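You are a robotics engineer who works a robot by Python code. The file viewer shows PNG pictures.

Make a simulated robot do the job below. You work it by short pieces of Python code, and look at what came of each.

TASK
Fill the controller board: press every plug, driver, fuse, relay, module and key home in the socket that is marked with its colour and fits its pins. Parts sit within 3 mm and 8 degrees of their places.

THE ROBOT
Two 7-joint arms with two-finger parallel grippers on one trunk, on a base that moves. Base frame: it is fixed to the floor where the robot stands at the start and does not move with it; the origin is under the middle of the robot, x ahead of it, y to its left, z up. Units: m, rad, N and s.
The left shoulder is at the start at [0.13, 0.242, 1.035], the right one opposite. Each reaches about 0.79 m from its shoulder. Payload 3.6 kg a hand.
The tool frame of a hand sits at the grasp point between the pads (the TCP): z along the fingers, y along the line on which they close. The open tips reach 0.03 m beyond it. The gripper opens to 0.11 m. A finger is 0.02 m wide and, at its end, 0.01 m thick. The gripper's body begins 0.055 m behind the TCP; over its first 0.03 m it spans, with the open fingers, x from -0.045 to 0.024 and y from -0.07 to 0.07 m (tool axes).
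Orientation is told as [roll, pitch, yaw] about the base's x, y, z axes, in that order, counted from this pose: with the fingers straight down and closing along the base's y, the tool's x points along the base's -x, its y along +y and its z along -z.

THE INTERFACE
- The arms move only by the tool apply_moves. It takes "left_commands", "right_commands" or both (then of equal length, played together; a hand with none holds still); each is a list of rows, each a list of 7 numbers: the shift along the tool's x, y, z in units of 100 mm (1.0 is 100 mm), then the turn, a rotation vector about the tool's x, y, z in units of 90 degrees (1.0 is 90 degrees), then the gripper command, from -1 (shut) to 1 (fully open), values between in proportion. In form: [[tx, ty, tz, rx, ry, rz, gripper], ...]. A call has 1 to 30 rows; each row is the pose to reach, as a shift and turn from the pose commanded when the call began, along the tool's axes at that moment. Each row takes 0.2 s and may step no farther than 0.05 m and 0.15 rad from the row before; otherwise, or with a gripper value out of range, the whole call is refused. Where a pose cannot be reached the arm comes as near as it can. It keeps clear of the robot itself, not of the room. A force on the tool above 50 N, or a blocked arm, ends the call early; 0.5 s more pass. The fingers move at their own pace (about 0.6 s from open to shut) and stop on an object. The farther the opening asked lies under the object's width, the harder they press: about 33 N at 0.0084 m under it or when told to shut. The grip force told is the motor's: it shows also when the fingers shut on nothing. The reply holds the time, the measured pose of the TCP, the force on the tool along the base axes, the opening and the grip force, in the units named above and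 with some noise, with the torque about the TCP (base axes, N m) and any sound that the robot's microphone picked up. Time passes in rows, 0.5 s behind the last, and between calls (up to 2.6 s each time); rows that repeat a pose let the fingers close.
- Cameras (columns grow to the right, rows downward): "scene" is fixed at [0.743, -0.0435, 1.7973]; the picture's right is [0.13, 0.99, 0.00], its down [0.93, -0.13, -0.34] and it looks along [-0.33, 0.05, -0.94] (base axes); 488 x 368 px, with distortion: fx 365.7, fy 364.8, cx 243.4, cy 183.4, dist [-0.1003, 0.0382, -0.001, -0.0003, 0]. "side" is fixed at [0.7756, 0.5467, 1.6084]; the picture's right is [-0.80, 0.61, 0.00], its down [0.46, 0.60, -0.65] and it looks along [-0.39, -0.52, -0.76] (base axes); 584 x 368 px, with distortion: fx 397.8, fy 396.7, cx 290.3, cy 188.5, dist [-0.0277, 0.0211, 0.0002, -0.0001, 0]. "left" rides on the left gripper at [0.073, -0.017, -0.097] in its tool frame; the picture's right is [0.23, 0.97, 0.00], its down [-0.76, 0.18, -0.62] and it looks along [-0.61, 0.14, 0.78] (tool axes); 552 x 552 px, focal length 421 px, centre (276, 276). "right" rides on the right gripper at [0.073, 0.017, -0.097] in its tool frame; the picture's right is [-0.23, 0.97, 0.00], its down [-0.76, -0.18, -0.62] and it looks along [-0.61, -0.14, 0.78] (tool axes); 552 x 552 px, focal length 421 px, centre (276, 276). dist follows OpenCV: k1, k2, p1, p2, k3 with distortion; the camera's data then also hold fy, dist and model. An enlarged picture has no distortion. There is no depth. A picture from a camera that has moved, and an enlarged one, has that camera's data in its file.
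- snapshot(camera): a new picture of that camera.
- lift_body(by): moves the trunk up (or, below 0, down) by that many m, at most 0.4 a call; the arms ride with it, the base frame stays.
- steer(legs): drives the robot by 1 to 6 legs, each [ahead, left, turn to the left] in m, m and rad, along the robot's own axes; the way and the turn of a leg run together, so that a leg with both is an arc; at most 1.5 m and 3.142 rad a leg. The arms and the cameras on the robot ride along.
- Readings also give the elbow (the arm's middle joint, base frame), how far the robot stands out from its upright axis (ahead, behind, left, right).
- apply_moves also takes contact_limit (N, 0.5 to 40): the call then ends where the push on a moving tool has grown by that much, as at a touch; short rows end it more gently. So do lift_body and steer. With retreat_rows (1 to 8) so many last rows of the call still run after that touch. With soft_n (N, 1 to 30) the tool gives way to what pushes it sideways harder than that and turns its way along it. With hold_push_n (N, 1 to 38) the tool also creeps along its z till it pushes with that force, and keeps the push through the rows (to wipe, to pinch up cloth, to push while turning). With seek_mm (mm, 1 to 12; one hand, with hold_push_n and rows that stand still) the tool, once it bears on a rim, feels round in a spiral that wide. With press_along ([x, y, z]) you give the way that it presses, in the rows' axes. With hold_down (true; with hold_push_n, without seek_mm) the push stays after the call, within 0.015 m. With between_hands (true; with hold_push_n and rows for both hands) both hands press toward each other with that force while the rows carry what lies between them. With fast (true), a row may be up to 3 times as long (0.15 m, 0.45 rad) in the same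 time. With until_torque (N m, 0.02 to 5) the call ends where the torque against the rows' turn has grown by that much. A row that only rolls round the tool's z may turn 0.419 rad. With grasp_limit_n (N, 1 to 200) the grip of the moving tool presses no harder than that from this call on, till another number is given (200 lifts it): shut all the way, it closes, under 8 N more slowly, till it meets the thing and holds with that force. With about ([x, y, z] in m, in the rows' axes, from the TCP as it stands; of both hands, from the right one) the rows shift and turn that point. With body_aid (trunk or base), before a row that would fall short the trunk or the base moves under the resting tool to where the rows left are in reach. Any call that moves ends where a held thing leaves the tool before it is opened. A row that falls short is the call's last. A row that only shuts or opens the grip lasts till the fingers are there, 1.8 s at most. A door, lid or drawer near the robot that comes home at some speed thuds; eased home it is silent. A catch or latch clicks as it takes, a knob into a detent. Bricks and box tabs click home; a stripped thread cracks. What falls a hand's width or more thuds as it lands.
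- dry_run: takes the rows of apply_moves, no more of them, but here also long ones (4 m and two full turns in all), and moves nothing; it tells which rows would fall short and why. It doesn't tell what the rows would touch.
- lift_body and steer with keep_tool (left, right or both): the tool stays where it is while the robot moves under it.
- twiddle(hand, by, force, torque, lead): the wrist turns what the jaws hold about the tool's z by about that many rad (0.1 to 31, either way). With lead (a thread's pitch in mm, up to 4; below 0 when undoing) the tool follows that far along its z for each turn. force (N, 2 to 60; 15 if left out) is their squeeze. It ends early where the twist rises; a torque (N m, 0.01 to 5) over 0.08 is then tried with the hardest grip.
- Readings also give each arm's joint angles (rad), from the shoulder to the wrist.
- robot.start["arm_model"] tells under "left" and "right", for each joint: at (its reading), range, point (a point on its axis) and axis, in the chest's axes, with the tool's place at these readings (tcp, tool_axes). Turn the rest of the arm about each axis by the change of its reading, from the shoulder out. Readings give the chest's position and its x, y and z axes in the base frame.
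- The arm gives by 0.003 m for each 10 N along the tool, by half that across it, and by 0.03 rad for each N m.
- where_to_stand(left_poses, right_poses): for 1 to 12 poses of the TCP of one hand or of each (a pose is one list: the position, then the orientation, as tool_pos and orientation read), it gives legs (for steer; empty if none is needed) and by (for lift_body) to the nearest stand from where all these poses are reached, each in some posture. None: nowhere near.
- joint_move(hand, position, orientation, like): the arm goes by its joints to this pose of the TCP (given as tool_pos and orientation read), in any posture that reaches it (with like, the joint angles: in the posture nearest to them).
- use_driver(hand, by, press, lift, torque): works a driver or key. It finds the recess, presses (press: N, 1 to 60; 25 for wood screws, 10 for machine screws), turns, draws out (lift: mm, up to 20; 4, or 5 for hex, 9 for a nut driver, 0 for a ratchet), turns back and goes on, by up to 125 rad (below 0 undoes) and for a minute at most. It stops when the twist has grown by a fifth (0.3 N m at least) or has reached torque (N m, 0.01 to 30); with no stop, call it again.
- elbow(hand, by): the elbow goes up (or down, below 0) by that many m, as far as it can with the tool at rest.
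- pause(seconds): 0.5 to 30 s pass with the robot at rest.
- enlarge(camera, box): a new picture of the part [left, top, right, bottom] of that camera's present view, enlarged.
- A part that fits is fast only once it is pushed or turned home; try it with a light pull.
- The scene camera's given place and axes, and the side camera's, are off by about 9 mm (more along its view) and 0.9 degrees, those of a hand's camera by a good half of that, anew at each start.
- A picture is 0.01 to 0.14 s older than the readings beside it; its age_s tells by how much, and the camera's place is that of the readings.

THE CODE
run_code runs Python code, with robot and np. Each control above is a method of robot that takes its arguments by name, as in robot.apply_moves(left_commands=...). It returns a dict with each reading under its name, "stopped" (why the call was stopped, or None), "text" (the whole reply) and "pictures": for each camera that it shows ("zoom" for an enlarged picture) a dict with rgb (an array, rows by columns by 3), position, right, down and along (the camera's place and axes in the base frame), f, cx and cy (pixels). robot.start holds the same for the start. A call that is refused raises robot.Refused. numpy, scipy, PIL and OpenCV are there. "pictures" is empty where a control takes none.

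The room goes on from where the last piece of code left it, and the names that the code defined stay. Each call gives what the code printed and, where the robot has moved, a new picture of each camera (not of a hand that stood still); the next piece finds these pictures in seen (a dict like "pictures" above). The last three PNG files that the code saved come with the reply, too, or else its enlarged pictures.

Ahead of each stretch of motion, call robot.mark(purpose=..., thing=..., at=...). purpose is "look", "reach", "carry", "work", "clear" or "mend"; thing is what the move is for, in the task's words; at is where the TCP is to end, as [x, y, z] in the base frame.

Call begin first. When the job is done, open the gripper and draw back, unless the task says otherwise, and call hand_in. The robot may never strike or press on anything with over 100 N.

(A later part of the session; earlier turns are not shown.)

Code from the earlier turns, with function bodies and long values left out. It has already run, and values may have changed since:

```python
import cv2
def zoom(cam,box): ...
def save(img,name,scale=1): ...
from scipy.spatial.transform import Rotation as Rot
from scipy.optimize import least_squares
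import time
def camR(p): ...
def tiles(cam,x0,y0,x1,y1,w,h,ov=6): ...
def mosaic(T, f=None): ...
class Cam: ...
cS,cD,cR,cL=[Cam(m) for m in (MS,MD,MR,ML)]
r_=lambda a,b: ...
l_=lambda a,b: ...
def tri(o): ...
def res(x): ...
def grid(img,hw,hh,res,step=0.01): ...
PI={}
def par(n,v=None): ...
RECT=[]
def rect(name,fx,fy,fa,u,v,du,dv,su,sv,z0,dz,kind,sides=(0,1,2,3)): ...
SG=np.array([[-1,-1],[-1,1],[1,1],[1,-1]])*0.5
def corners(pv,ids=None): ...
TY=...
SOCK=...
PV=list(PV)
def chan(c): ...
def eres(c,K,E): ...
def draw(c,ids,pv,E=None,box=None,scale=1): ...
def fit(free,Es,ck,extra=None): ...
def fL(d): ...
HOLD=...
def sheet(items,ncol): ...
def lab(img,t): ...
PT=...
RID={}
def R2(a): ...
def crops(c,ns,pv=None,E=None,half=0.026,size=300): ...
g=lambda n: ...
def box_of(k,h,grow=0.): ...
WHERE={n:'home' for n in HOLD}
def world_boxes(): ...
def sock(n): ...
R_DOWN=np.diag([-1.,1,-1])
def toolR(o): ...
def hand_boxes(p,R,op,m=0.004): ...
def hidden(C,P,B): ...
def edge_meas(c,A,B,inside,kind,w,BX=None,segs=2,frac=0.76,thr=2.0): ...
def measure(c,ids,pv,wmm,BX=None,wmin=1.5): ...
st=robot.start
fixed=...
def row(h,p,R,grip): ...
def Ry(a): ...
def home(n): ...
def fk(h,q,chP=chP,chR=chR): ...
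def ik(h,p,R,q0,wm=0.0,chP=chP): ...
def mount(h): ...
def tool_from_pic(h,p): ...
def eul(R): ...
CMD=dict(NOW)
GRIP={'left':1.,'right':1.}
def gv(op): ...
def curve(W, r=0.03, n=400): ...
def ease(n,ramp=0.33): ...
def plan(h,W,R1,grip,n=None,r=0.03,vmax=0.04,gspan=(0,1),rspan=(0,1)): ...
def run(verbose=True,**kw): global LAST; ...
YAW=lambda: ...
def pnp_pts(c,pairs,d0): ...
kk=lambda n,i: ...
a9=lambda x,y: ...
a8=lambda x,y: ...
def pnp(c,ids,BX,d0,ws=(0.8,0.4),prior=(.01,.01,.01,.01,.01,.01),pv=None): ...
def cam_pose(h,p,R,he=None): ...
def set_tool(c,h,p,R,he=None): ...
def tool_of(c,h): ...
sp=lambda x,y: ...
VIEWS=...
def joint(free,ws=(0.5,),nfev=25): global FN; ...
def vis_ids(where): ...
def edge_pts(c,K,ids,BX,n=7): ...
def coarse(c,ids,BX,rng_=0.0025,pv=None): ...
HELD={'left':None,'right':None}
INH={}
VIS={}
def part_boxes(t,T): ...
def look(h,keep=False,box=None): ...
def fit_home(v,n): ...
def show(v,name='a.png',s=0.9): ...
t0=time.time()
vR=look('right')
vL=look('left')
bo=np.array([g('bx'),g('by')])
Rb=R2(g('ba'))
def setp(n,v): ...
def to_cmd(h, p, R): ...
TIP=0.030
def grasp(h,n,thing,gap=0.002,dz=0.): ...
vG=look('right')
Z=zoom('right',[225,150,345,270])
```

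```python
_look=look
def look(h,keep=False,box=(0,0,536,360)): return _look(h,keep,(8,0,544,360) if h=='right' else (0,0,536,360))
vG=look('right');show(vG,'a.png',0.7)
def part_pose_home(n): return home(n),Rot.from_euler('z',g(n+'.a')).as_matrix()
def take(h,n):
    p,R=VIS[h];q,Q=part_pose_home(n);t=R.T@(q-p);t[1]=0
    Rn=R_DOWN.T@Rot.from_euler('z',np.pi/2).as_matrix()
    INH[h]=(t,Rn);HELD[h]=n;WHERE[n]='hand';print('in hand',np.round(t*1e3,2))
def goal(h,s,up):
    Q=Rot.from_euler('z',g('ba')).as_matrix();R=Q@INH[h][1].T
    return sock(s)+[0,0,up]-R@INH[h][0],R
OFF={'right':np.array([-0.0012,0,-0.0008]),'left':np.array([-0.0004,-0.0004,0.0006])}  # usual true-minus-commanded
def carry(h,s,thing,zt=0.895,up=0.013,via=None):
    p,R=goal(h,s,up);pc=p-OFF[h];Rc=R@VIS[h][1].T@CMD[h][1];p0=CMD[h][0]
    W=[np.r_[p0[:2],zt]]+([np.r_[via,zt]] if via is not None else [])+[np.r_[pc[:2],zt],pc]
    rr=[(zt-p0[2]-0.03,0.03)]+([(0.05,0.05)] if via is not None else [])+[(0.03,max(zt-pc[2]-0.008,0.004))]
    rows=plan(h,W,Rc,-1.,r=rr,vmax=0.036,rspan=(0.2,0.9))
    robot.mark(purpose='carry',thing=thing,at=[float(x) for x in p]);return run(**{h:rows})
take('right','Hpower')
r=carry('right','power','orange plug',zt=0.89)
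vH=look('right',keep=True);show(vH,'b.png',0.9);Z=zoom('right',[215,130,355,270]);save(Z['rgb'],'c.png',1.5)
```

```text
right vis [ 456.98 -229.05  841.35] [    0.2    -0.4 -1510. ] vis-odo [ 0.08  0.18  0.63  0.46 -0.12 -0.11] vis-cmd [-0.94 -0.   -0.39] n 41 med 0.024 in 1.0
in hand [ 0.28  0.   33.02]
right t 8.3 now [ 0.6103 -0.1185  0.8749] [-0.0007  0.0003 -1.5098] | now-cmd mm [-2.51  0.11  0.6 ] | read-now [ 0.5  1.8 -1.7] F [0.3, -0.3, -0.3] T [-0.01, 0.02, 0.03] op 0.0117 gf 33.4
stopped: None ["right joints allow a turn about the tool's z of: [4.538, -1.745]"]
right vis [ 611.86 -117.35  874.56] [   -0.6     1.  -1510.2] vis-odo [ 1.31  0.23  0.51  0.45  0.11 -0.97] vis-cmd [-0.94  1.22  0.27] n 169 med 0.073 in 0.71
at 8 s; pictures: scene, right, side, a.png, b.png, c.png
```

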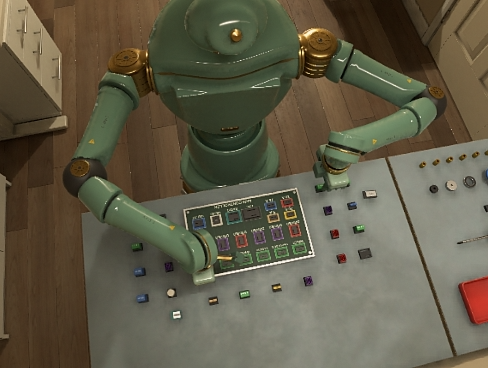

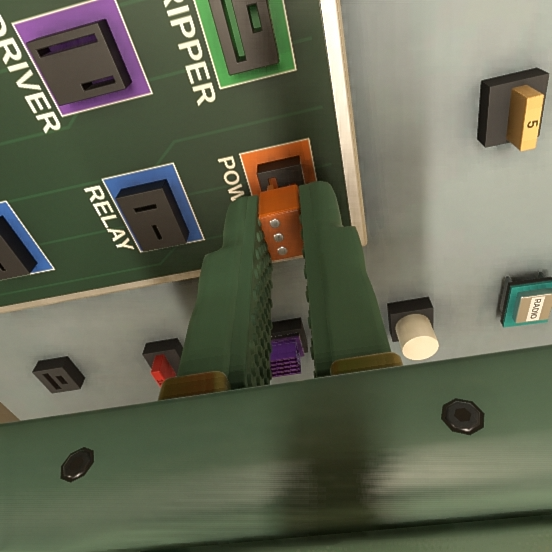

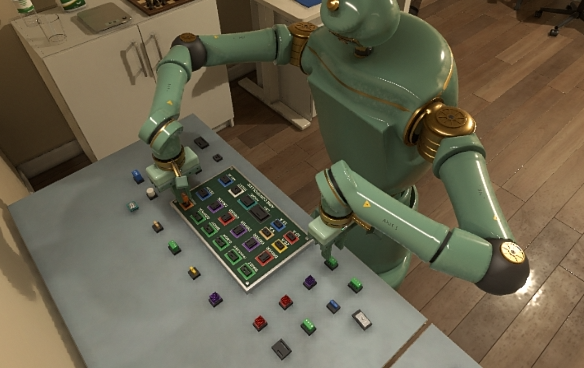

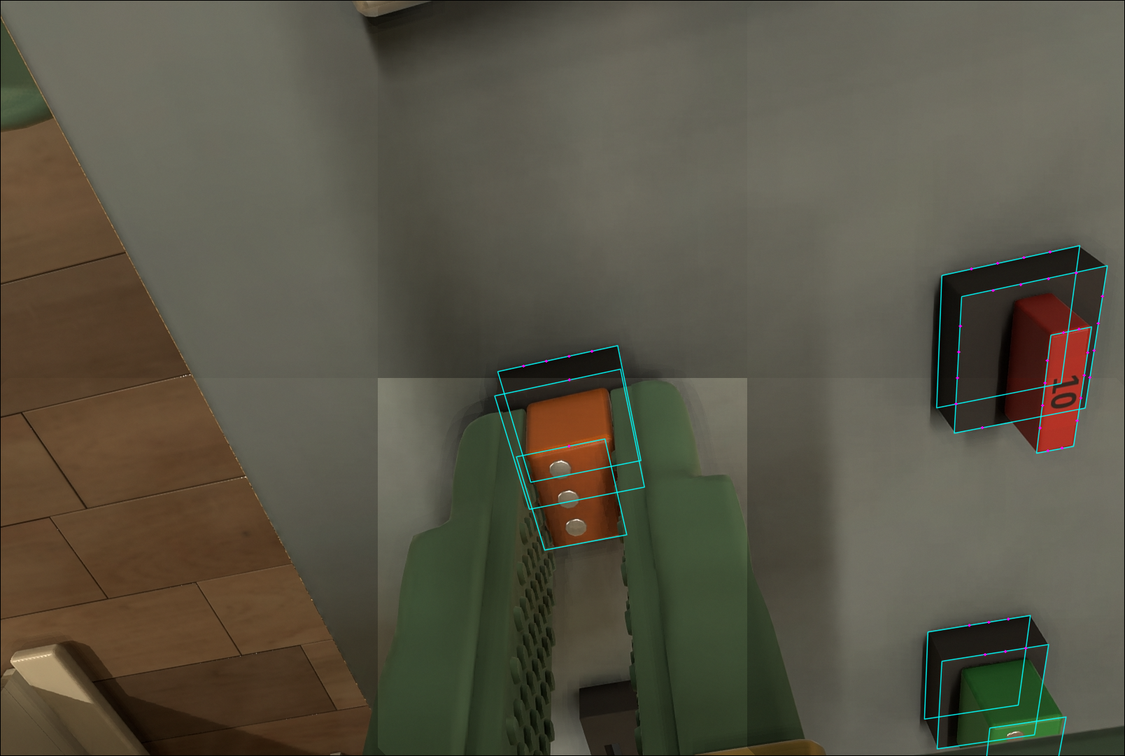

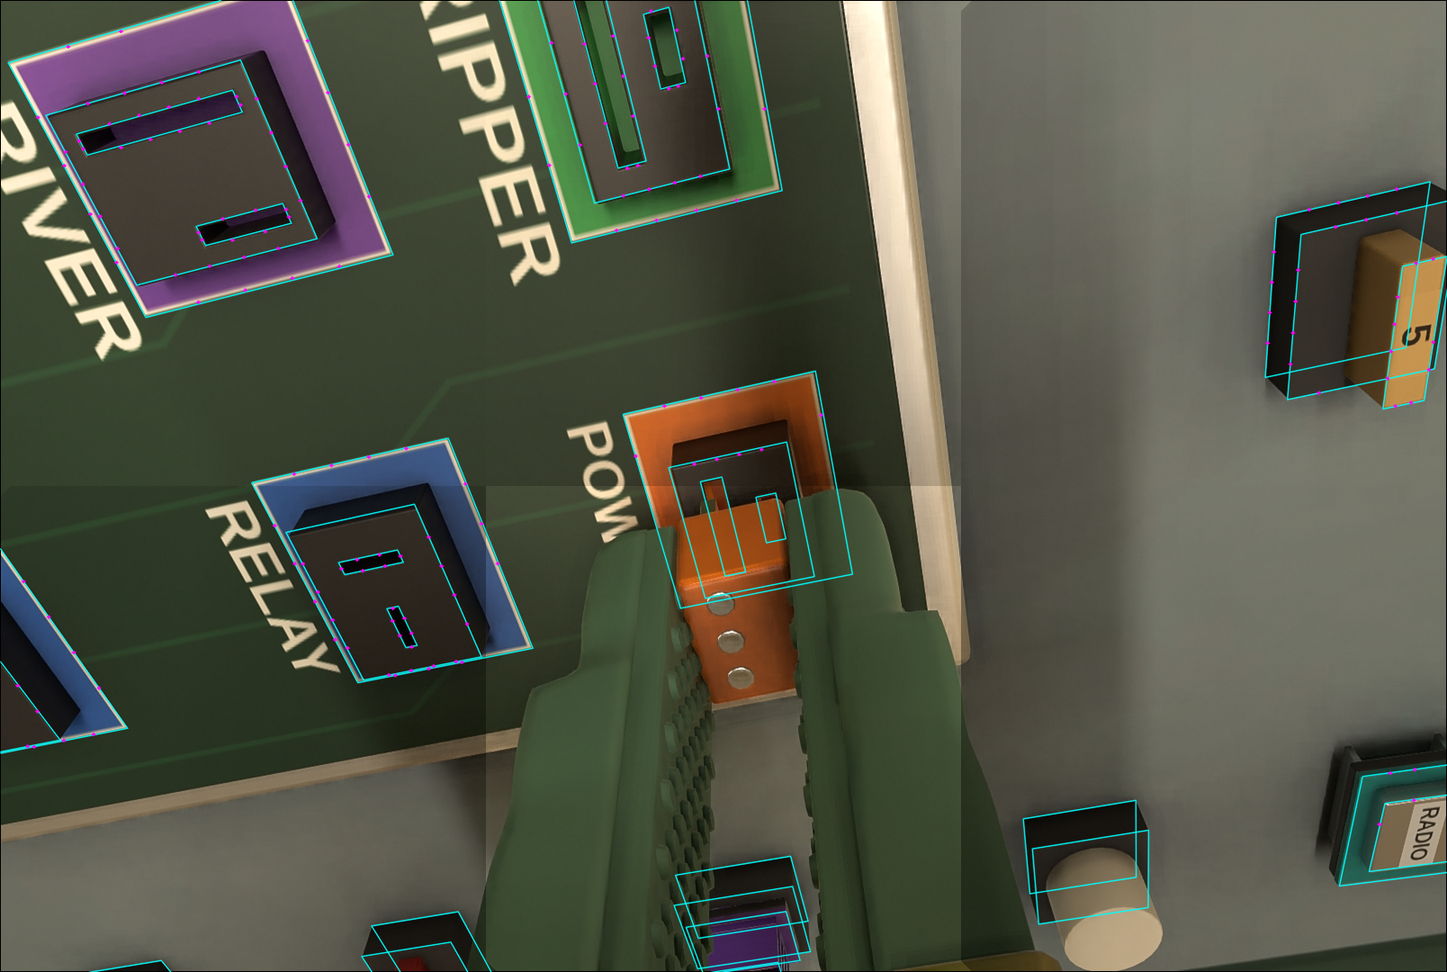

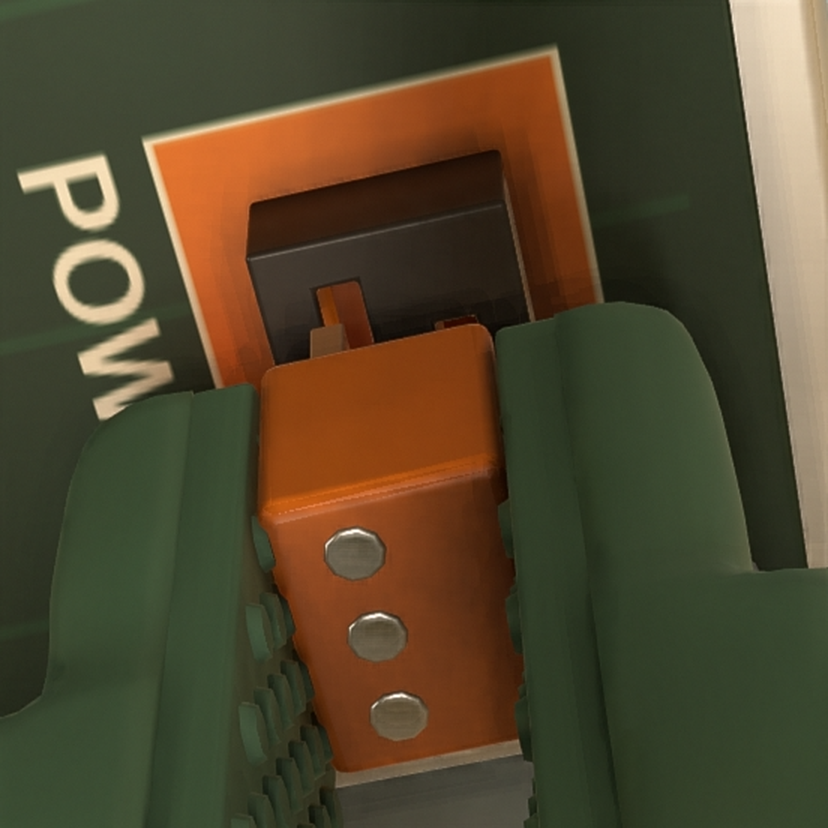

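```python
def zoom_at(cam,P,half):
    c={'side':cD,'scene':cS}[cam];pic=st['pictures'][cam];q=(np.asarray(P)-c.C)@c.R;x,y=q[:2]/q[2];r2=x*x+y*y;k=1+pic['dist'][0]*r2+pic['dist'][1]*r2*r2
    u,v=pic['f']*x*k+pic['cx'],pic['fy']*y*k+pic['cy'];H,W=pic['rgb'].shape[:2]
    z=zoom(cam,[u-half,v-half*H/W,u+half,v+half*H/W]);cz=Cam(z);cz.R,cz.C=c.R.copy(),c.C.copy();return cz
VIEWS.append(vG)
free=[n for n in PI if n not in fixed and not(n[0]=='H' and n.split('.')[1] in('x','y','a'))]
# parts are centred in their holders: tie them
for r_ in RECT:
    n=r_['name'].split(':')[0]
    if n in HOLD and n[0]=='H': r_['idx'][0]=PI[n+'.hx'];r_['idx'][1]=PI[n+'.hy'];r_['idx'][2]=PI['ba']
def sync():
    for n in HOLD:
        if n[0]=='H': setp(n+'.x',g(n+'.hx'));setp(n+'.y',g(n+'.hy'));setp(n+'.a',g('ba'))
vG['where']['Hpower']='hand';vG['xb']=part_boxes('power',part_pose_home('Hpower'))
t0=time.time();joint(free,(0.4,),15);sync();print(time.time()-t0)
print({n:round(PV[i]*1e3,2) for n,i in PI.items() if n.split('.')[0] in PT and n.split('.')[1] not in('u','v')})
cz=zoom_at('side',sock('power')+[0,0,0.012],25);save(cz.rgb,'a.png',1.5);cz=zoom_at('scene',home('Hpower'),20);save(cz.rgb,'b.png',1.2)
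```

```text
notch right 0.11 [-0.9361  0.7515]
notch right 0.11 [-0.3671 -0.081 ]
notch left 0.11 [0.6353 0.9857]
notch left 0.11 [-0.1657 -1.1506]
notch right 0.03 [ 0.9706 -0.1304]
notch right 0.03 [ 0.0347 -0.1671]
notch left 0.03 [-1.3888  0.2677]
notch left 0.03 [ 0.3431 -0.4033]
right rep [-0.11  0.46 -1.11  0.23  0.42 -0.21] 570 0.39
right rd [ 0.32 -0.53 -0.25 -0.96 -0.82  0.05] 570 0.39
left rep [-0.73 -0.06  0.57 -0.38 -0.91  0.72] 159 0.22
left rd [-0.4   0.42  0.31  0.16 -0.29 -1.87] 159 0.22
right rep [-0.5   1.01 -0.26 -0.08 -0.72  0.47] 58 0.26
right rd [-0.41 -0.94 -0.28 -1.37  0.28  1.16] 58 0.26
left rep [-0.26  0.06 -0.65  0.96 -0.5  -0.41] 107 0.39
left rd [ 0.68 -0.85  0.2   0.06 -0.82 -0.46] 107 0.39
right rep [ 1.2   0.97 -0.59  0.63  0.08 -0.13] 159 0.38
right rd [ 0.69 -0.79  1.1  -0.14  0.78 -1.97] 159 0.38
right rep [ 0.53  0.85 -0.14  1.13 -0.36  1.12] 37 0.27
right rd [-1.07 -0.61  1.1  -1.72 -0.56 -1.74] 37 0.27
HE {'right': array([-0.0041,  0.0003,  0.0011, -0.0028, -0.0013,  0.0051]), 'left': array([-0.0047,  0.0016,  0.0066,  0.0014, -0.0017, -0.0098])} FN [0.0101 0.0041 0.0297] [ 0.02    0.0086  0.0017 -0.0005  0.0123 -0.0098] [ 0.0015 -0.0106  0.0153  0.0049  0.0011 -0.0042]
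{'bx': 532.23, 'by': 5.52, 'ba': 58.58, 'bz': 819.68, 'sh': 7.7, 'hz': 808.31, 'hh': -8.55, 'g5.v': 128.01, 'power.v': -128.27}
30.588383674621582
{'relay.pu': 29.26, 'relay.pv': 35.19, 'relay.tu': 18.71, 'relay.tv': 25.4, 'relay.s0du': 0.0, 'relay.s0dv': -5.26, 'relay.s0su': 1.82, 'relay.s0sv': 6.82, 'relay.s1du': 0.0, 'relay.s1dv': 5.74, 'relay.s1su': 8.84, 'relay.s1sv': 1.9, 'key.pu': 31.1, 'key.pv': 31.17, 'key.tu': 20.81, 'key.tv': 21.14, 'key.s0du': 0.0, 'key.s0dv': 0.0, 'key.s0su': 6.21, 'key.s0sv': 6.91, 'radio.pu': 35.23, 'radio.pv': 41.21, 'radio.tu': 24.83, 'radio.tv': 30.88, 'radio.s0du': -8.11, 'radio.s0dv': 0.0, 'radio.s0su': 2.04, 'radio.s0sv': 24.11, 'radio.s1du': 7.91, 'radio.s1dv': 4.96, 'radio.s1su': 2.04, 'radio.s1sv': 14.07, 'cpu.pu': 35.3, 'cpu.pv': 53.08, 'cpu.tu': 24.91, 'cpu.tv': 42.37, 'cpu.s0du': -8.04, 'cpu.s0dv': 0.0, 'cpu.s0su': 1.92, 'cpu.s0sv': 24.18, 'cpu.s1du': 7.87, 'cpu.s1dv': 4.99, 'cpu.s1su': 1.95, 'cpu.s1sv': 14.06, 'fuse.pu': 23.25, 'fuse.pv': 32.98, 'fuse.tu': 12.74, 'fuse.tv': 21.81, 'fuse.s0du': 0.0, 'fuse.s0dv': -4.65, 'fuse.s0su': 1.81, 'fuse.s0sv': 5.87, 'fuse.s1du': 0.0, 'fuse.s1dv': 4.71, 'fuse.s1su': 1.8, 'fuse.s1sv': 5.97, 'driver.pu': 33.72, 'driver.pv': 28.65, 'driver.tu': 23.14, 'driver.tv': 18.32, 'driver.s0du': 4.01, 'driver.s0dv': -5.93, 'driver.s0su': 10.94, 'driver.s0sv': 2.29, 'driver.s1du': 0.0, 'driver.s1dv': 5.69, 'driver.s1su': 18.97, 'driver.s1sv': 2.35, 'plug.pu': 26.48, 'plug.pv': 36.05, 'plug.tu': 15.73, 'plug.tv': 25.56, 'plug.s0du': -2.74, 'plug.s0dv': 0.0, 'plug.s0su': 3.27, 'plug.s0sv': 19.89, 'plug.s1du': 3.68, 'plug.s1dv': 0.0, 'plug.s1su': 2.8, 'plug.s1sv': 7.13, 'power.pu': 26.33, 'power.pv': 31.34, 'power.tu': 15.78, 'power.tv': 20.27, 'power.s0du': -2.86, 'power.s0dv': 0.0, 'power.s0su': 2.94, 'power.s0sv':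 14.52, 'power.s1du': 3.74, 'power.s1dv': 0.0, 'power.s1su': 2.72, 'power.s1sv': 6.83, 'power.hu': 19.93, 'power.hv': 21.72, 'power.bu': 13.12, 'power.bv': 17.06, 'power.bh': 15.83, 'plug.hu': 19.96, 'plug.hv': 26.84, 'plug.bu': 12.84, 'plug.bv': 22.49, 'plug.bh': 15.89, 'fuse.hu': 19.88, 'fuse.hv': 22.95, 'fuse.bu': 5.14, 'fuse.bv': 18.68, 'fuse.bh': 12.52, 'relay.hu': 20.04, 'relay.hv': 26.18, 'relay.bu': 15.37, 'relay.bv': 21.51, 'relay.bh': 21.86, 'key.hu': 21.88, 'key.hv': 22.08, 'key.bu': 18.0, 'key.bv': 18.0, 'key.bh': 15.0, 'driver.hu': 24.33, 'driver.hv': 20.06, 'driver.bu': 16.0, 'driver.bv': 13.93, 'driver.bh': 16.15, 'radio.bu': 21.79, 'radio.bv': 28.42, 'radio.bh': 3.41, 'cpu.bu': 21.85, 'cpu.bv': 40.39, 'cpu.bh': 2.98, 'driver.cu': 20.35, 'driver.cv': 15.72, 'driver.ch': 4.04, 'radio.cu': 15.8, 'radio.cv': 17.44, 'radio.ch': 6.86, 'radio.cdv': 1.45, 'cpu.cu': 15.51, 'cpu.cv': 29.25, 'cpu.ch': 6.74, 'cpu.cdv': 2.29}
at 8 s; pictures: a.png, b.png
```

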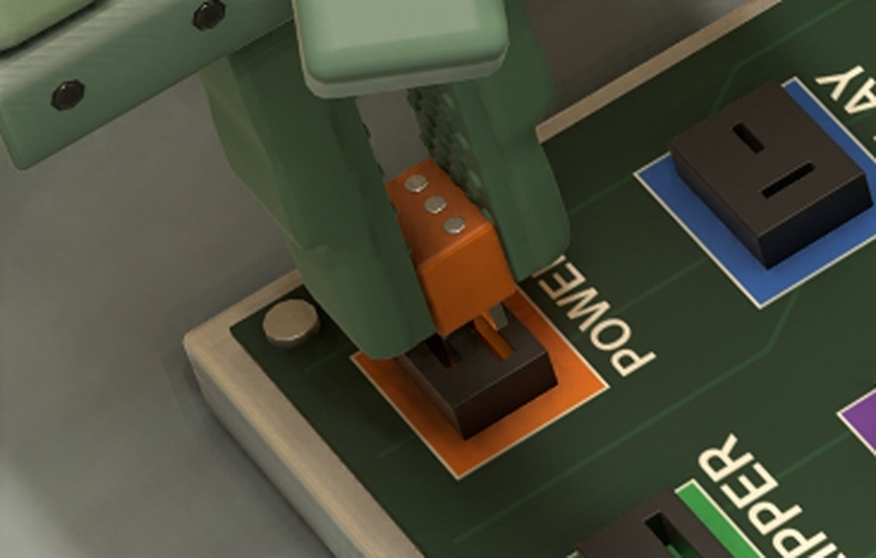

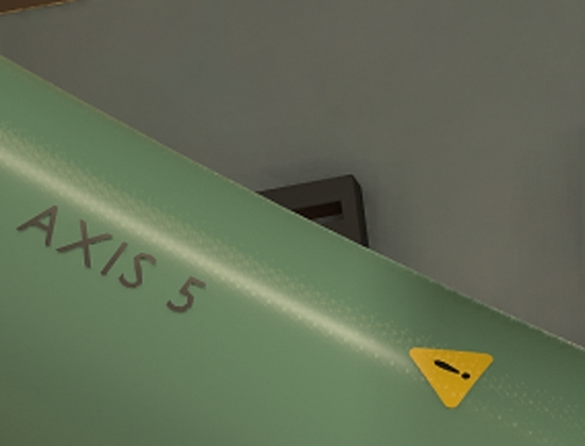

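```python
def face(c,T,z,hu,hv,res=0.00005):
    u,v=np.mgrid[-hu:hu:res,-hv:hv:res];P=np.stack([u,v,np.full_like(u,z)],-1)@T[1].T+T[0];uv=c.proj(P).astype(np.float32)
    return cv2.remap(c.rgb,uv[...,0],uv[...,1],cv2.INTER_CUBIC),P
def feat(img):
    a=np.log(img.astype(np.float32)+12);a=cv2.GaussianBlur(a,(0,0),2.5)
    m=np.sqrt((cv2.Sobel(a,-1,1,0)**2+cv2.Sobel(a,-1,0,1)**2).sum(-1));m=np.sqrt(m+0.02);return m-cv2.GaussianBlur(m,(0,0),14)
TEMPL={}
def topz(t): return g(t+'.ch') if t in('cpu','radio') else g(t+'.bh')
def make_templ(v,n):
    t=HOLD[n][0];hu,hv=g(t+'.bu')/2+0.0025,g(t+'.bv')/2+0.0025
    TEMPL[n]=(face(v['c'],part_pose_home(n),topz(t),hu,hv)[0],hu,hv)
def held_pose(h): p,R=VIS[h];return p+R@INH[h][0],R@INH[h][1]
def inhand(h,apply=True,name='b.png'):
    n=HELD[h];t=HOLD[n][0];T0,hu,hv=TEMPL[n];A=feat(T0)
    Z=zoom(h,[215,140,355,280] if h=='right' else [197,140,337,280]) if t not in('cpu',) else zoom(h,[185,110,385,310] if h=='right' else [167,110,367,310])
    c=Cam(Z);set_tool(c,h,*VIS[h]);p,Q=held_pose(h)
    u,v=np.mgrid[-hu:hu:0.00005,-hv:hv:0.00005];mask=(abs(u)<g(t+'.bu')/2-(0.0022 if t!='fuse' else 0.0009))&(abs(v)<g(t+'.bv')/2+0.0006)
    if t=='key': mask=(np.hypot(u,v)<0.0098)&(abs(u)<0.007)
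    TT=lambda x:(p+Q@[x[0],x[1],0],Q@Rot.from_euler('z',x[2]).as_matrix())
    def sc(x):
        B=feat(face(c,TT(x),topz(t),hu,hv)[0]);return np.corrcoef(A[mask],B[mask])[0,1]
    B=feat(face(c,(p,Q),topz(t),hu,hv)[0]);best=max(((np.corrcoef(A[mask],np.roll(B,(-i,-j),(0,1))[mask])[0,1],i,j) for i in range(-16,17,2) for j in range(-30,31,2)))
    from scipy.optimize import minimize
    x0=np.array([best[1]*0.05,best[2]*0.05,0.]);so=minimize(lambda x:-sc([x[0]*1e-3,x[1]*1e-3,x[2]*0.05])+0.05*x[2]**2,x0,method='Nelder-Mead',options=dict(xatol=0.005,fatol=1e-4,initial_simplex=np.vstack([x0,x0+np.eye(3)*0.1])))
    x=so.x*[1e-3,1e-3,0.05];print('in-hand shift du,dv mm, yaw mrad',np.round(x*1e3,2),'corr',round(sc(x),2))
    if apply:
        q,Qn=TT(x*[1,1,0 if t=='key' else 1]);INH[h]=(VIS[h][1].T@(q-VIS[h][0]),VIS[h][1].T@Qn)
    overlay(h,c,name,[T0,face(c,held_pose(h),topz(t),hu,hv)[0]]);return x
def overlay(h,c,name,extra=()):
    t=HOLD[HELD[h]][0];p,Q=held_pose(h);S=1.6;img=cv2.resize(c.rgb,None,fx=S,fy=S,interpolation=cv2.INTER_CUBIC)
    def rc(du,dv,su,sv,z,col):
        P=np.c_[du+SG[:,0]*su,dv+SG[:,1]*sv,[z]*4]@Q.T+p;cv2.polylines(img,[np.round(((c.proj(P)+.5)*S-.5)*16).astype(np.int32)],True,col,1,cv2.LINE_AA,4)
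    rc(0,0,g(t+'.bu'),g(t+'.bv'),g(t+'.bh') if t not in('cpu','radio') else g(t+'.bh'),(0,255,255));rc(0,0,g(t+'.bu'),g(t+'.bv'),0,(0,160,255))
    for k in range(len(TY[t]['s'])): rc(*[g(f'{t}.s{k}{a}') for a in('du','dv','su','sv')],-0.0065,(255,255,0))
    if len(extra):
        e=np.vstack(extra);e=cv2.resize(e,None,fx=img.shape[0]/e.shape[0],fy=img.shape[0]/e.shape[0])[:img.shape[0]]
        if e.shape[0]<img.shape[0]: e=np.vstack([e,e[-1:]])
        img=np.hstack([img,e])
    save(img,name)
WHERE['Hpower']='home';set_tool(vR['c'],'right',*tool_of(VIEWS[2]['c'],'right'));make_templ(vR,'Hpower');WHERE['Hpower']='hand'
VIS['right']=tool_of(vG['c'],'right');take('right','Hpower')
vH=look('right');x=inhand('right');print(INH['right'][0])
p,R=goal('right','power',0);print('goal-vis',np.round((p-VIS['right'][0])*1e3,2),Rot.from_matrix(R@VIS['right'][1].T).as_rotvec())
```

```text
in hand [ 0.57  0.   32.89]
right vis [ 611.49 -117.48  874.31] [   -0.7     0.6 -1509.8] vis-odo [ 0.94  0.11  0.26  0.04  0.24 -0.64] vis-cmd [-1.31  1.1   0.02] n 168 med 0.028 in 0.86
in-hand shift du,dv mm, yaw mrad [ 0.11 -0.07  8.54] corr 0.79
[0.0005 0.0001 0.0329]
goal-vis [ -0.31  -1.36 -14.03] [-0.0005 -0.0007 -0.0109]
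at 8 s; pictures: b.png
```

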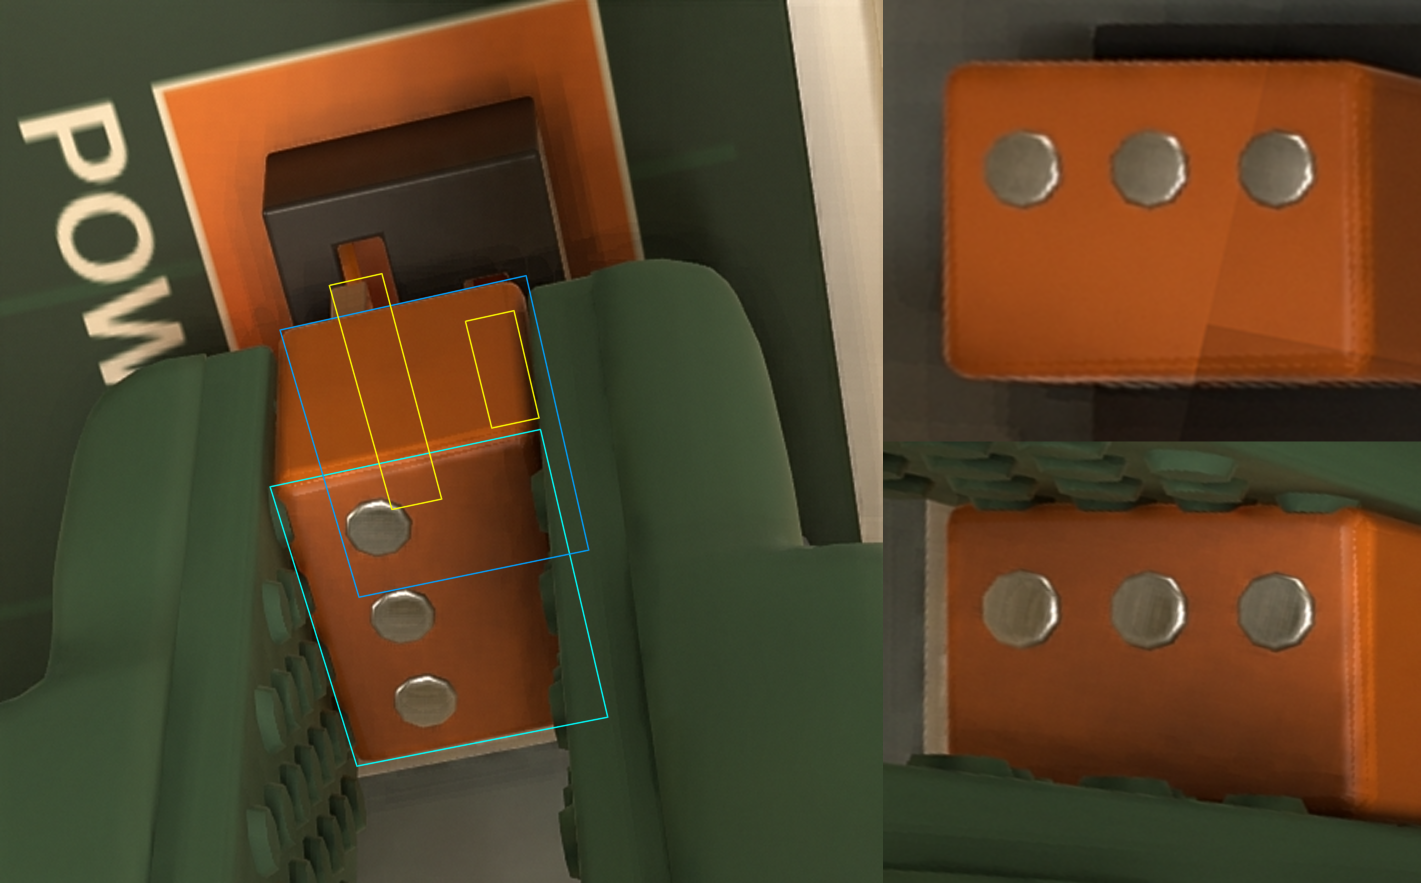

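```python
Rn=R_DOWN.T@Rot.from_euler('z',np.pi/2).as_matrix()
def square(h): INH[h]=(INH[h][0]*[1,0,1],Rn)
square('right')
def lower(h,s,thing,ups,**kw):
    rows=[]
    for up in ups:
        pc,Rc=to_cmd(h,*goal(h,s,up*1e-3));rows.append(row(h,pc,Rc,-1.))
    robot.mark(purpose='work',thing=thing,at=[float(x) for x in goal(h,s,0)[0]]);return run(**{h:rows},**kw)
r=lower('right','power','orange plug',[11.5,9,7,5,3,1,-1],contact_limit=8)
vI=look('right');p,R=goal('right','power',0);print('goal-vis',np.round((p-VIS['right'][0])*1e3,2));x=inhand('right',False)
```

```text
right t 10.3 now [ 0.6107 -0.1188  0.863 ] [ 0.0005 -0.0003 -1.5184] | now-cmd mm [-1.92  1.12  3.75] | read-now [ 0.7 -0.2  0.6] F [-2.5, 0.5, -1.4] T [-0.01, 0.05, 0.0] op 0.0117 gf 32.9
stopped: stopped in row 7 (right hand): the force on the tool changed by as much as was asked; the commanded pose now lies on the row's line, as far along as the tool got ["right joints allow a turn about the tool's z of: [4.538, -1.745]", "stopped in row 7 (right hand): the force on the tool changed by as much as was asked; the commanded pose now lies on the row's line, as far along as the tool got"]
right vis [ 611.84 -118.95  863.56] [   -2.3     0.  -1518.6] vis-odo [ 0.8  -0.05  0.25  0.08  2.27  0.01] vis-cmd [-0.76  0.98  4.29] n 136 med 0.037 in 0.75
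goal-vis [-0.55  0.12 -3.28]
in-hand shift du,dv mm, yaw mrad [ 0.09 -0.02  6.6 ] corr 0.84
at 10 s; pictures: scene, right, side, b.png
```

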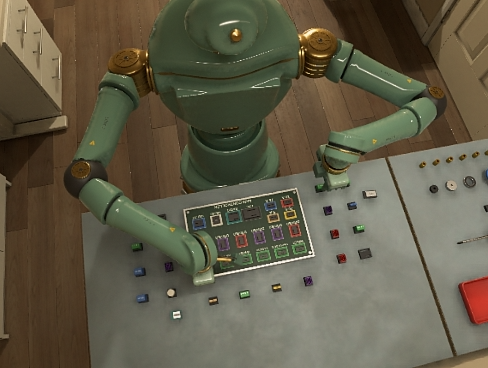

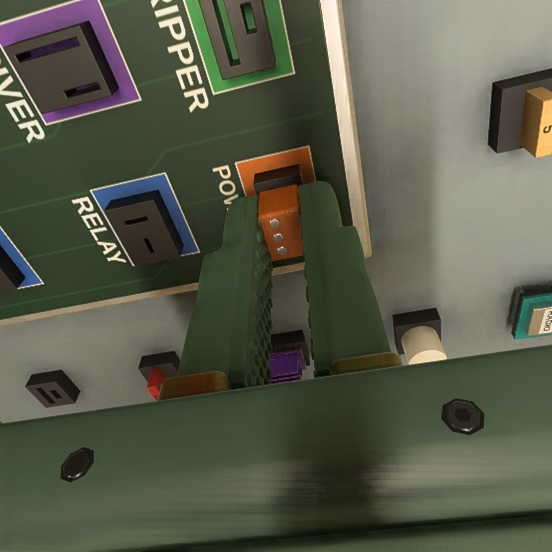

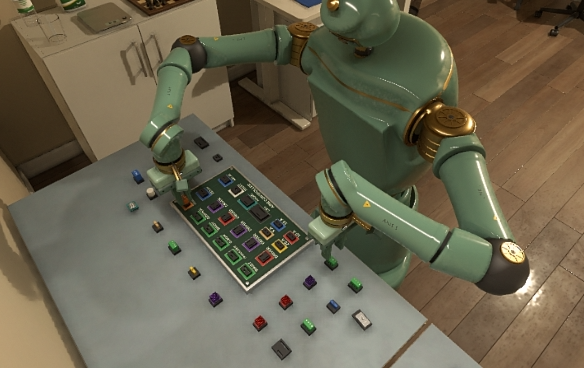

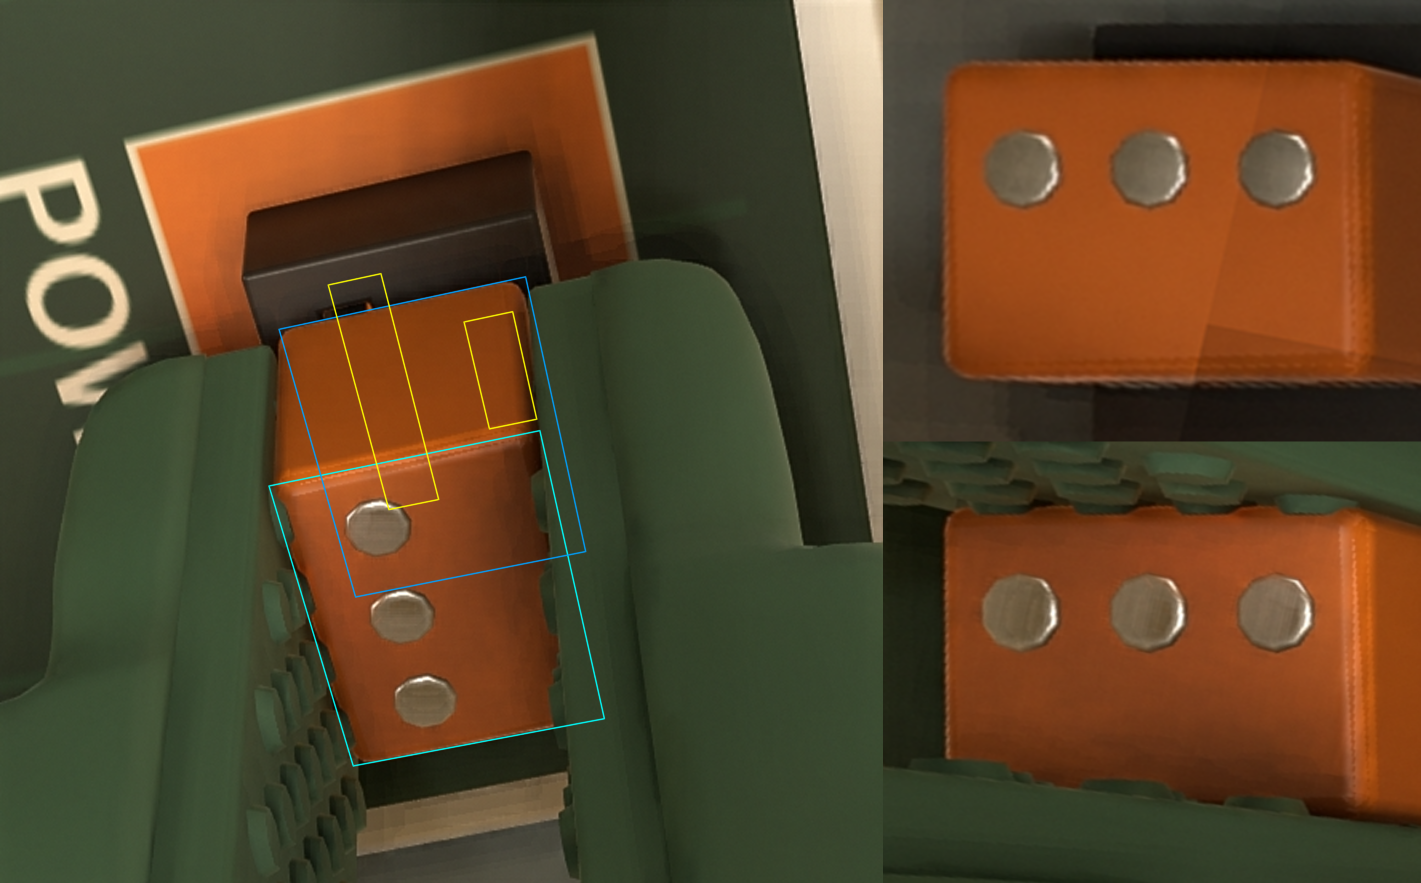

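```python
def resync(h): CMD[h]=(np.r_[CMD[h][0][:2],VIS[h][0][2]],CMD[h][1])
resync('right')
pc=CMD['right'][0]+[-0.0006,0,0]
robot.mark(purpose='work',thing='orange plug',at=[float(x) for x in goal('right','power',0)[0]])
r=run(right=[row('right',pc,CMD['right'][1],-1.)]*4,hold_push_n=20)
vI=look('right');p,R=goal('right','power',0);print('goal-vis',np.round((p-VIS['right'][0])*1e3,2));x=inhand('right',False)
cz=zoom_at('side',sock('power')+[0,0,0.008],25);save(cz.rgb,'a.png',1.5);print(r['text'])
```

```text
right t 11.4 now [ 0.6107 -0.1198  0.8599] [ 0.0082  0.0006 -1.517 ] | now-cmd mm [-1.27  0.13 -3.63] | read-now [0.2 0.4 0.5] F [1.5, -1.6, 18.9] T [-0.01, 0.01, 0.02] op 0.0116 gf 32.9
stopped: None ["right joints allow a turn about the tool's z of: [4.538, -1.745]", 'heard: snap']
right vis [ 611.42 -119.07  860.19] [    8.      1.3 -1517.9] vis-odo [ 0.6   0.53  0.03  0.25  0.2  -0.17] vis-cmd [-0.58  0.85 -3.36] n 122 med 0.036 in 0.81
goal-vis [-0.13  0.24  0.09]
in-hand shift du,dv mm, yaw mrad [ 0.07 -0.03  5.1 ] corr 0.83
t: 11.4
left_tool_pos: [0.427, 0.2322, 0.8857]
left_orientation: [-0.002, 0.002, -1.508]
left_contact_force: [0.7, -0.2, 0.2]
left_mean force: [0.44, -0.04, -0.11]
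left_ft_torque: [-0.01, 0.01, -0.02]
left_opening: 0.03
left_grip_force: 0.1
left_joint angles: [1.824, 1.03, -1.351, 2.293, 2.398, -2.133, 0.494]
left_elbow: [0.3151, 0.4935, 1.0294]
right_tool_pos: [0.6109, -0.1194, 0.8604]
right_orientation: [0.008, 0.002, -1.519]
right_contact_force: [1.5, -1.6, 18.9]
right_mean force: [0.18, -0.68, 14.09]
right_ft_torque: [-0.01, 0.01, 0.02]
right_opening: 0.0116
right_grip_force: 32.9
right_joint angles: [2.009, 0.414, -1.723, 1.403, -2.004, 1.792, -1.206]
right_elbow: [0.4246, -0.3418, 1.0677]
right joints allow a turn about the tool's z of: [4.538, -1.745]
trunk travel left (down, up): [-0.154, 0.609]
robot x, y, heading: [0.0002, 0.0033, -0.0]
stands out: [0.668, 0.27, 0.561, 0.411]
chest position: [0.1102, -0.0002, 1.0398]
chest axes: [[0.9521, -0.0001, -0.3059], [0.0, 1.0, -0.0003], [0.3059, 0.0003, 0.9521]]
heard: snap
at 11 s; pictures: scene, right, side, b.png, a.png
```

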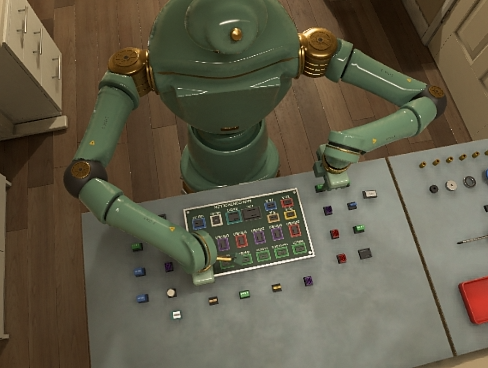

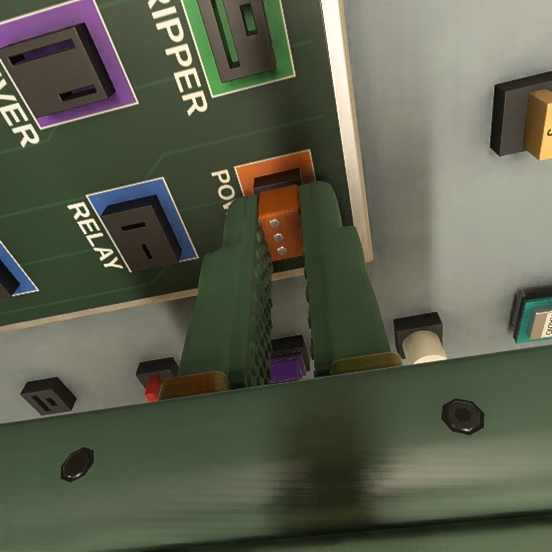

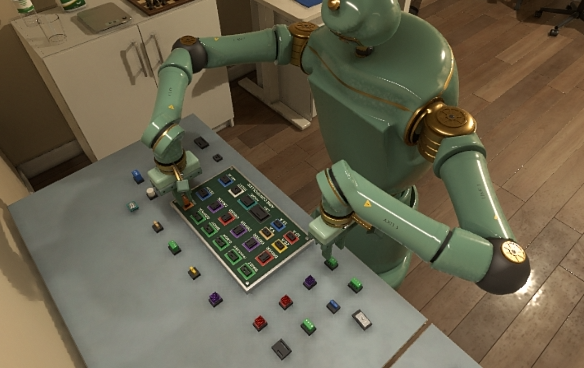

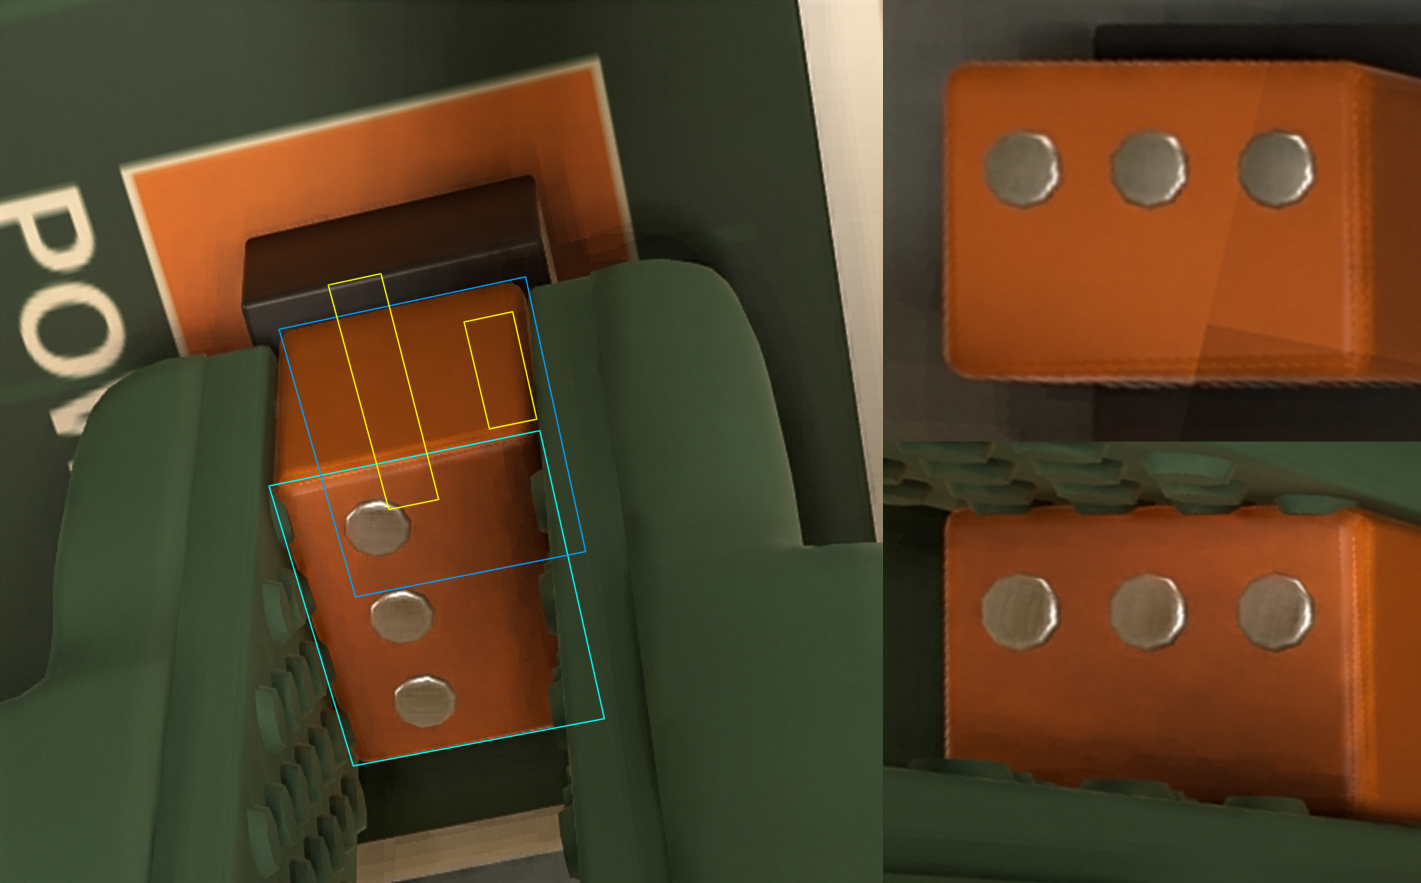

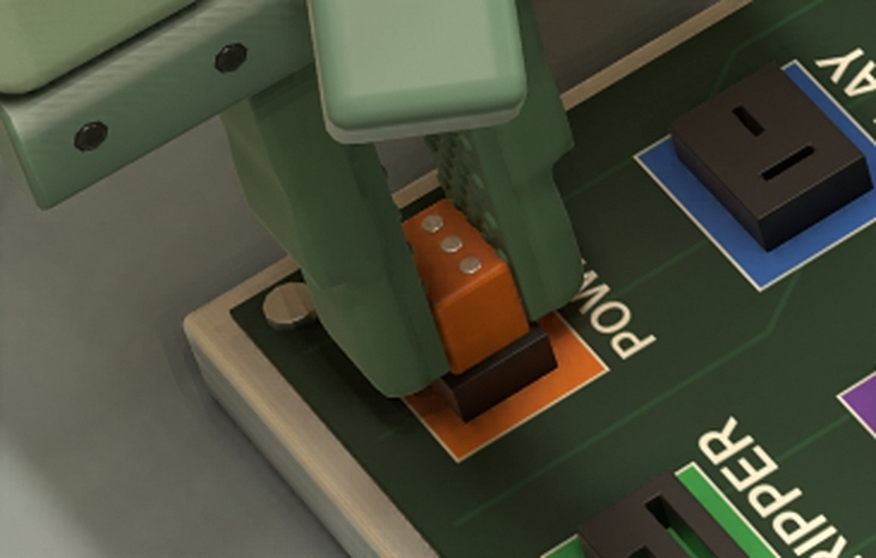

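```python
r=robot.pause(seconds=0.5);print(r['right_contact_force'],r.get('right_mean force'),r['right_tool_pos'],r['right_orientation'],r['t'])
```

```text
[0.0, -0.5, 19.9] [0.16, -0.9, 19.76] [0.6109, -0.1194, 0.8604] [0.008, 0.002, -1.519] 11.9
at 12 s; pictures: scene, side
```

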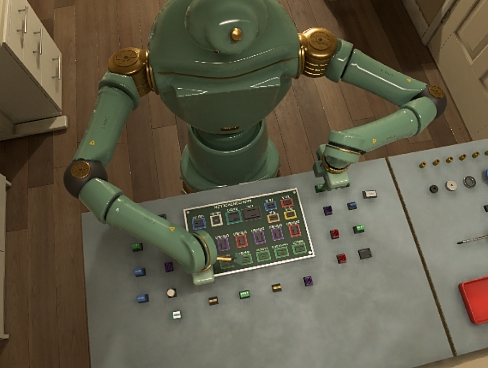

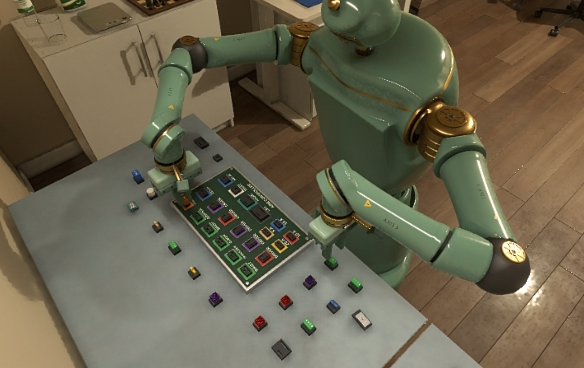

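```python
CMD['right']=(np.r_[CMD['right'][0][:2],VIS['right'][0][2]-0.006],CMD['right'][1])
OPEN=dict(plug=.026,power=.026,driver=.030,fuse=.018,relay=.028,key=.030,radio=.034,cpu=.034)
def release(h,s,thing,unload=0.,op=None,rise=0.026):
    n=HELD[h];op=op or OPEN[HOLD[n][0]];p,R=CMD[h];p=p+[0,0,unload];rows=[row(h,p,R,-1.)] if unload else []
    rows.append(row(h,p,R,gv(op)))
    rows+=[row(h,p+[0,0,rise*f],R,gv(op)) for f in (0.25,0.7,1)]
    robot.mark(purpose='clear',thing=thing,at=[float(x) for x in p+[0,0,rise]]);r=run(**{h:rows});HELD[h]=None;WHERE[n]=s;return r
def check(h,s,name='a.png'):
    v=look(h);n=[k for k in WHERE if WHERE[k]==s][0];t=HOLD[n][0]
    Z=zoom(h,[195,95,375,275] if h=='right' else [177,95,357,275]);c=Cam(Z);set_tool(c,h,*VIS[h]);S=1.3;img=cv2.resize(c.rgb,None,fx=S,fy=S,interpolation=cv2.INTER_CUBIC)
    Q=Rot.from_euler('z',g('ba')).as_matrix()
    for z,col in ((g(t+'.bh'),(0,255,255)),(0,(0,160,255))):
        P=np.c_[SG[:,0]*g(t+'.bu'),SG[:,1]*g(t+'.bv'),[z]*4]@Q.T+sock(s);cv2.polylines(img,[np.round(((c.proj(P)+.5)*S-.5)*16).astype(np.int32)],True,col,1,cv2.LINE_AA,4)
    save(img,name);return v
def reach(h,n,thing,zt=None,via=None,hov=0.066):
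    p=home(n)+[0,0,hov+(0.006 if HOLD[n][0]=='relay' else 0)];pc=p-OFF[h];p0=CMD[h][0];Rc=Ry(g(n+'.a')-np.pi/2)@VIS[h][1].T@CMD[h][1]
    zt=zt or max(p0[2]+0.006,pc[2]+0.015);d=(pc-p0)*[1,1,0]
    W=[np.r_[(p0+0.15*d)[:2],zt]]+([np.r_[via,zt]] if via is not None else [])+[np.r_[pc[:2],zt],pc]
    rr=[(0.03,0.03)]+([(0.05,0.05)] if via is not None else [])+[(0.04,max(zt-pc[2]-0.005,0.004))]
    rows=plan(h,W,Rc,gv(OPEN[HOLD[n][0]]),r=rr,vmax=0.04,gspan=(0.3,1))
    robot.mark(purpose='reach',thing=thing,at=[float(x) for x in p]);return run(**{h:rows})
r=release('right','power','orange plug',unload=0.0052)
v=check('right','power')
```

```text
right t 13.4 now [ 0.6098 -0.1194  0.8829] [ 0.0013  0.0017 -1.5195] | now-cmd mm [-2.23  0.53 -2.54] | read-now [ 0.4  2.  -1. ] F [0.2, 0.4, 1.3] T [0.01, 0.01, 0.01] op 0.0257 gf 0.0
stopped: None ["right joints allow a turn about the tool's z of: [4.538, -1.745]"]
right vis [ 610.78 -118.53  882.14] [    0.3     2.9 -1517.6] vis-odo [ 0.8  -0.14 -0.24  1.07  0.91  1.07] vis-cmd [-1.22  1.39 -3.25] n 204 med 0.03 in 0.85
at 13 s; pictures: scene, right, side, a.png
```

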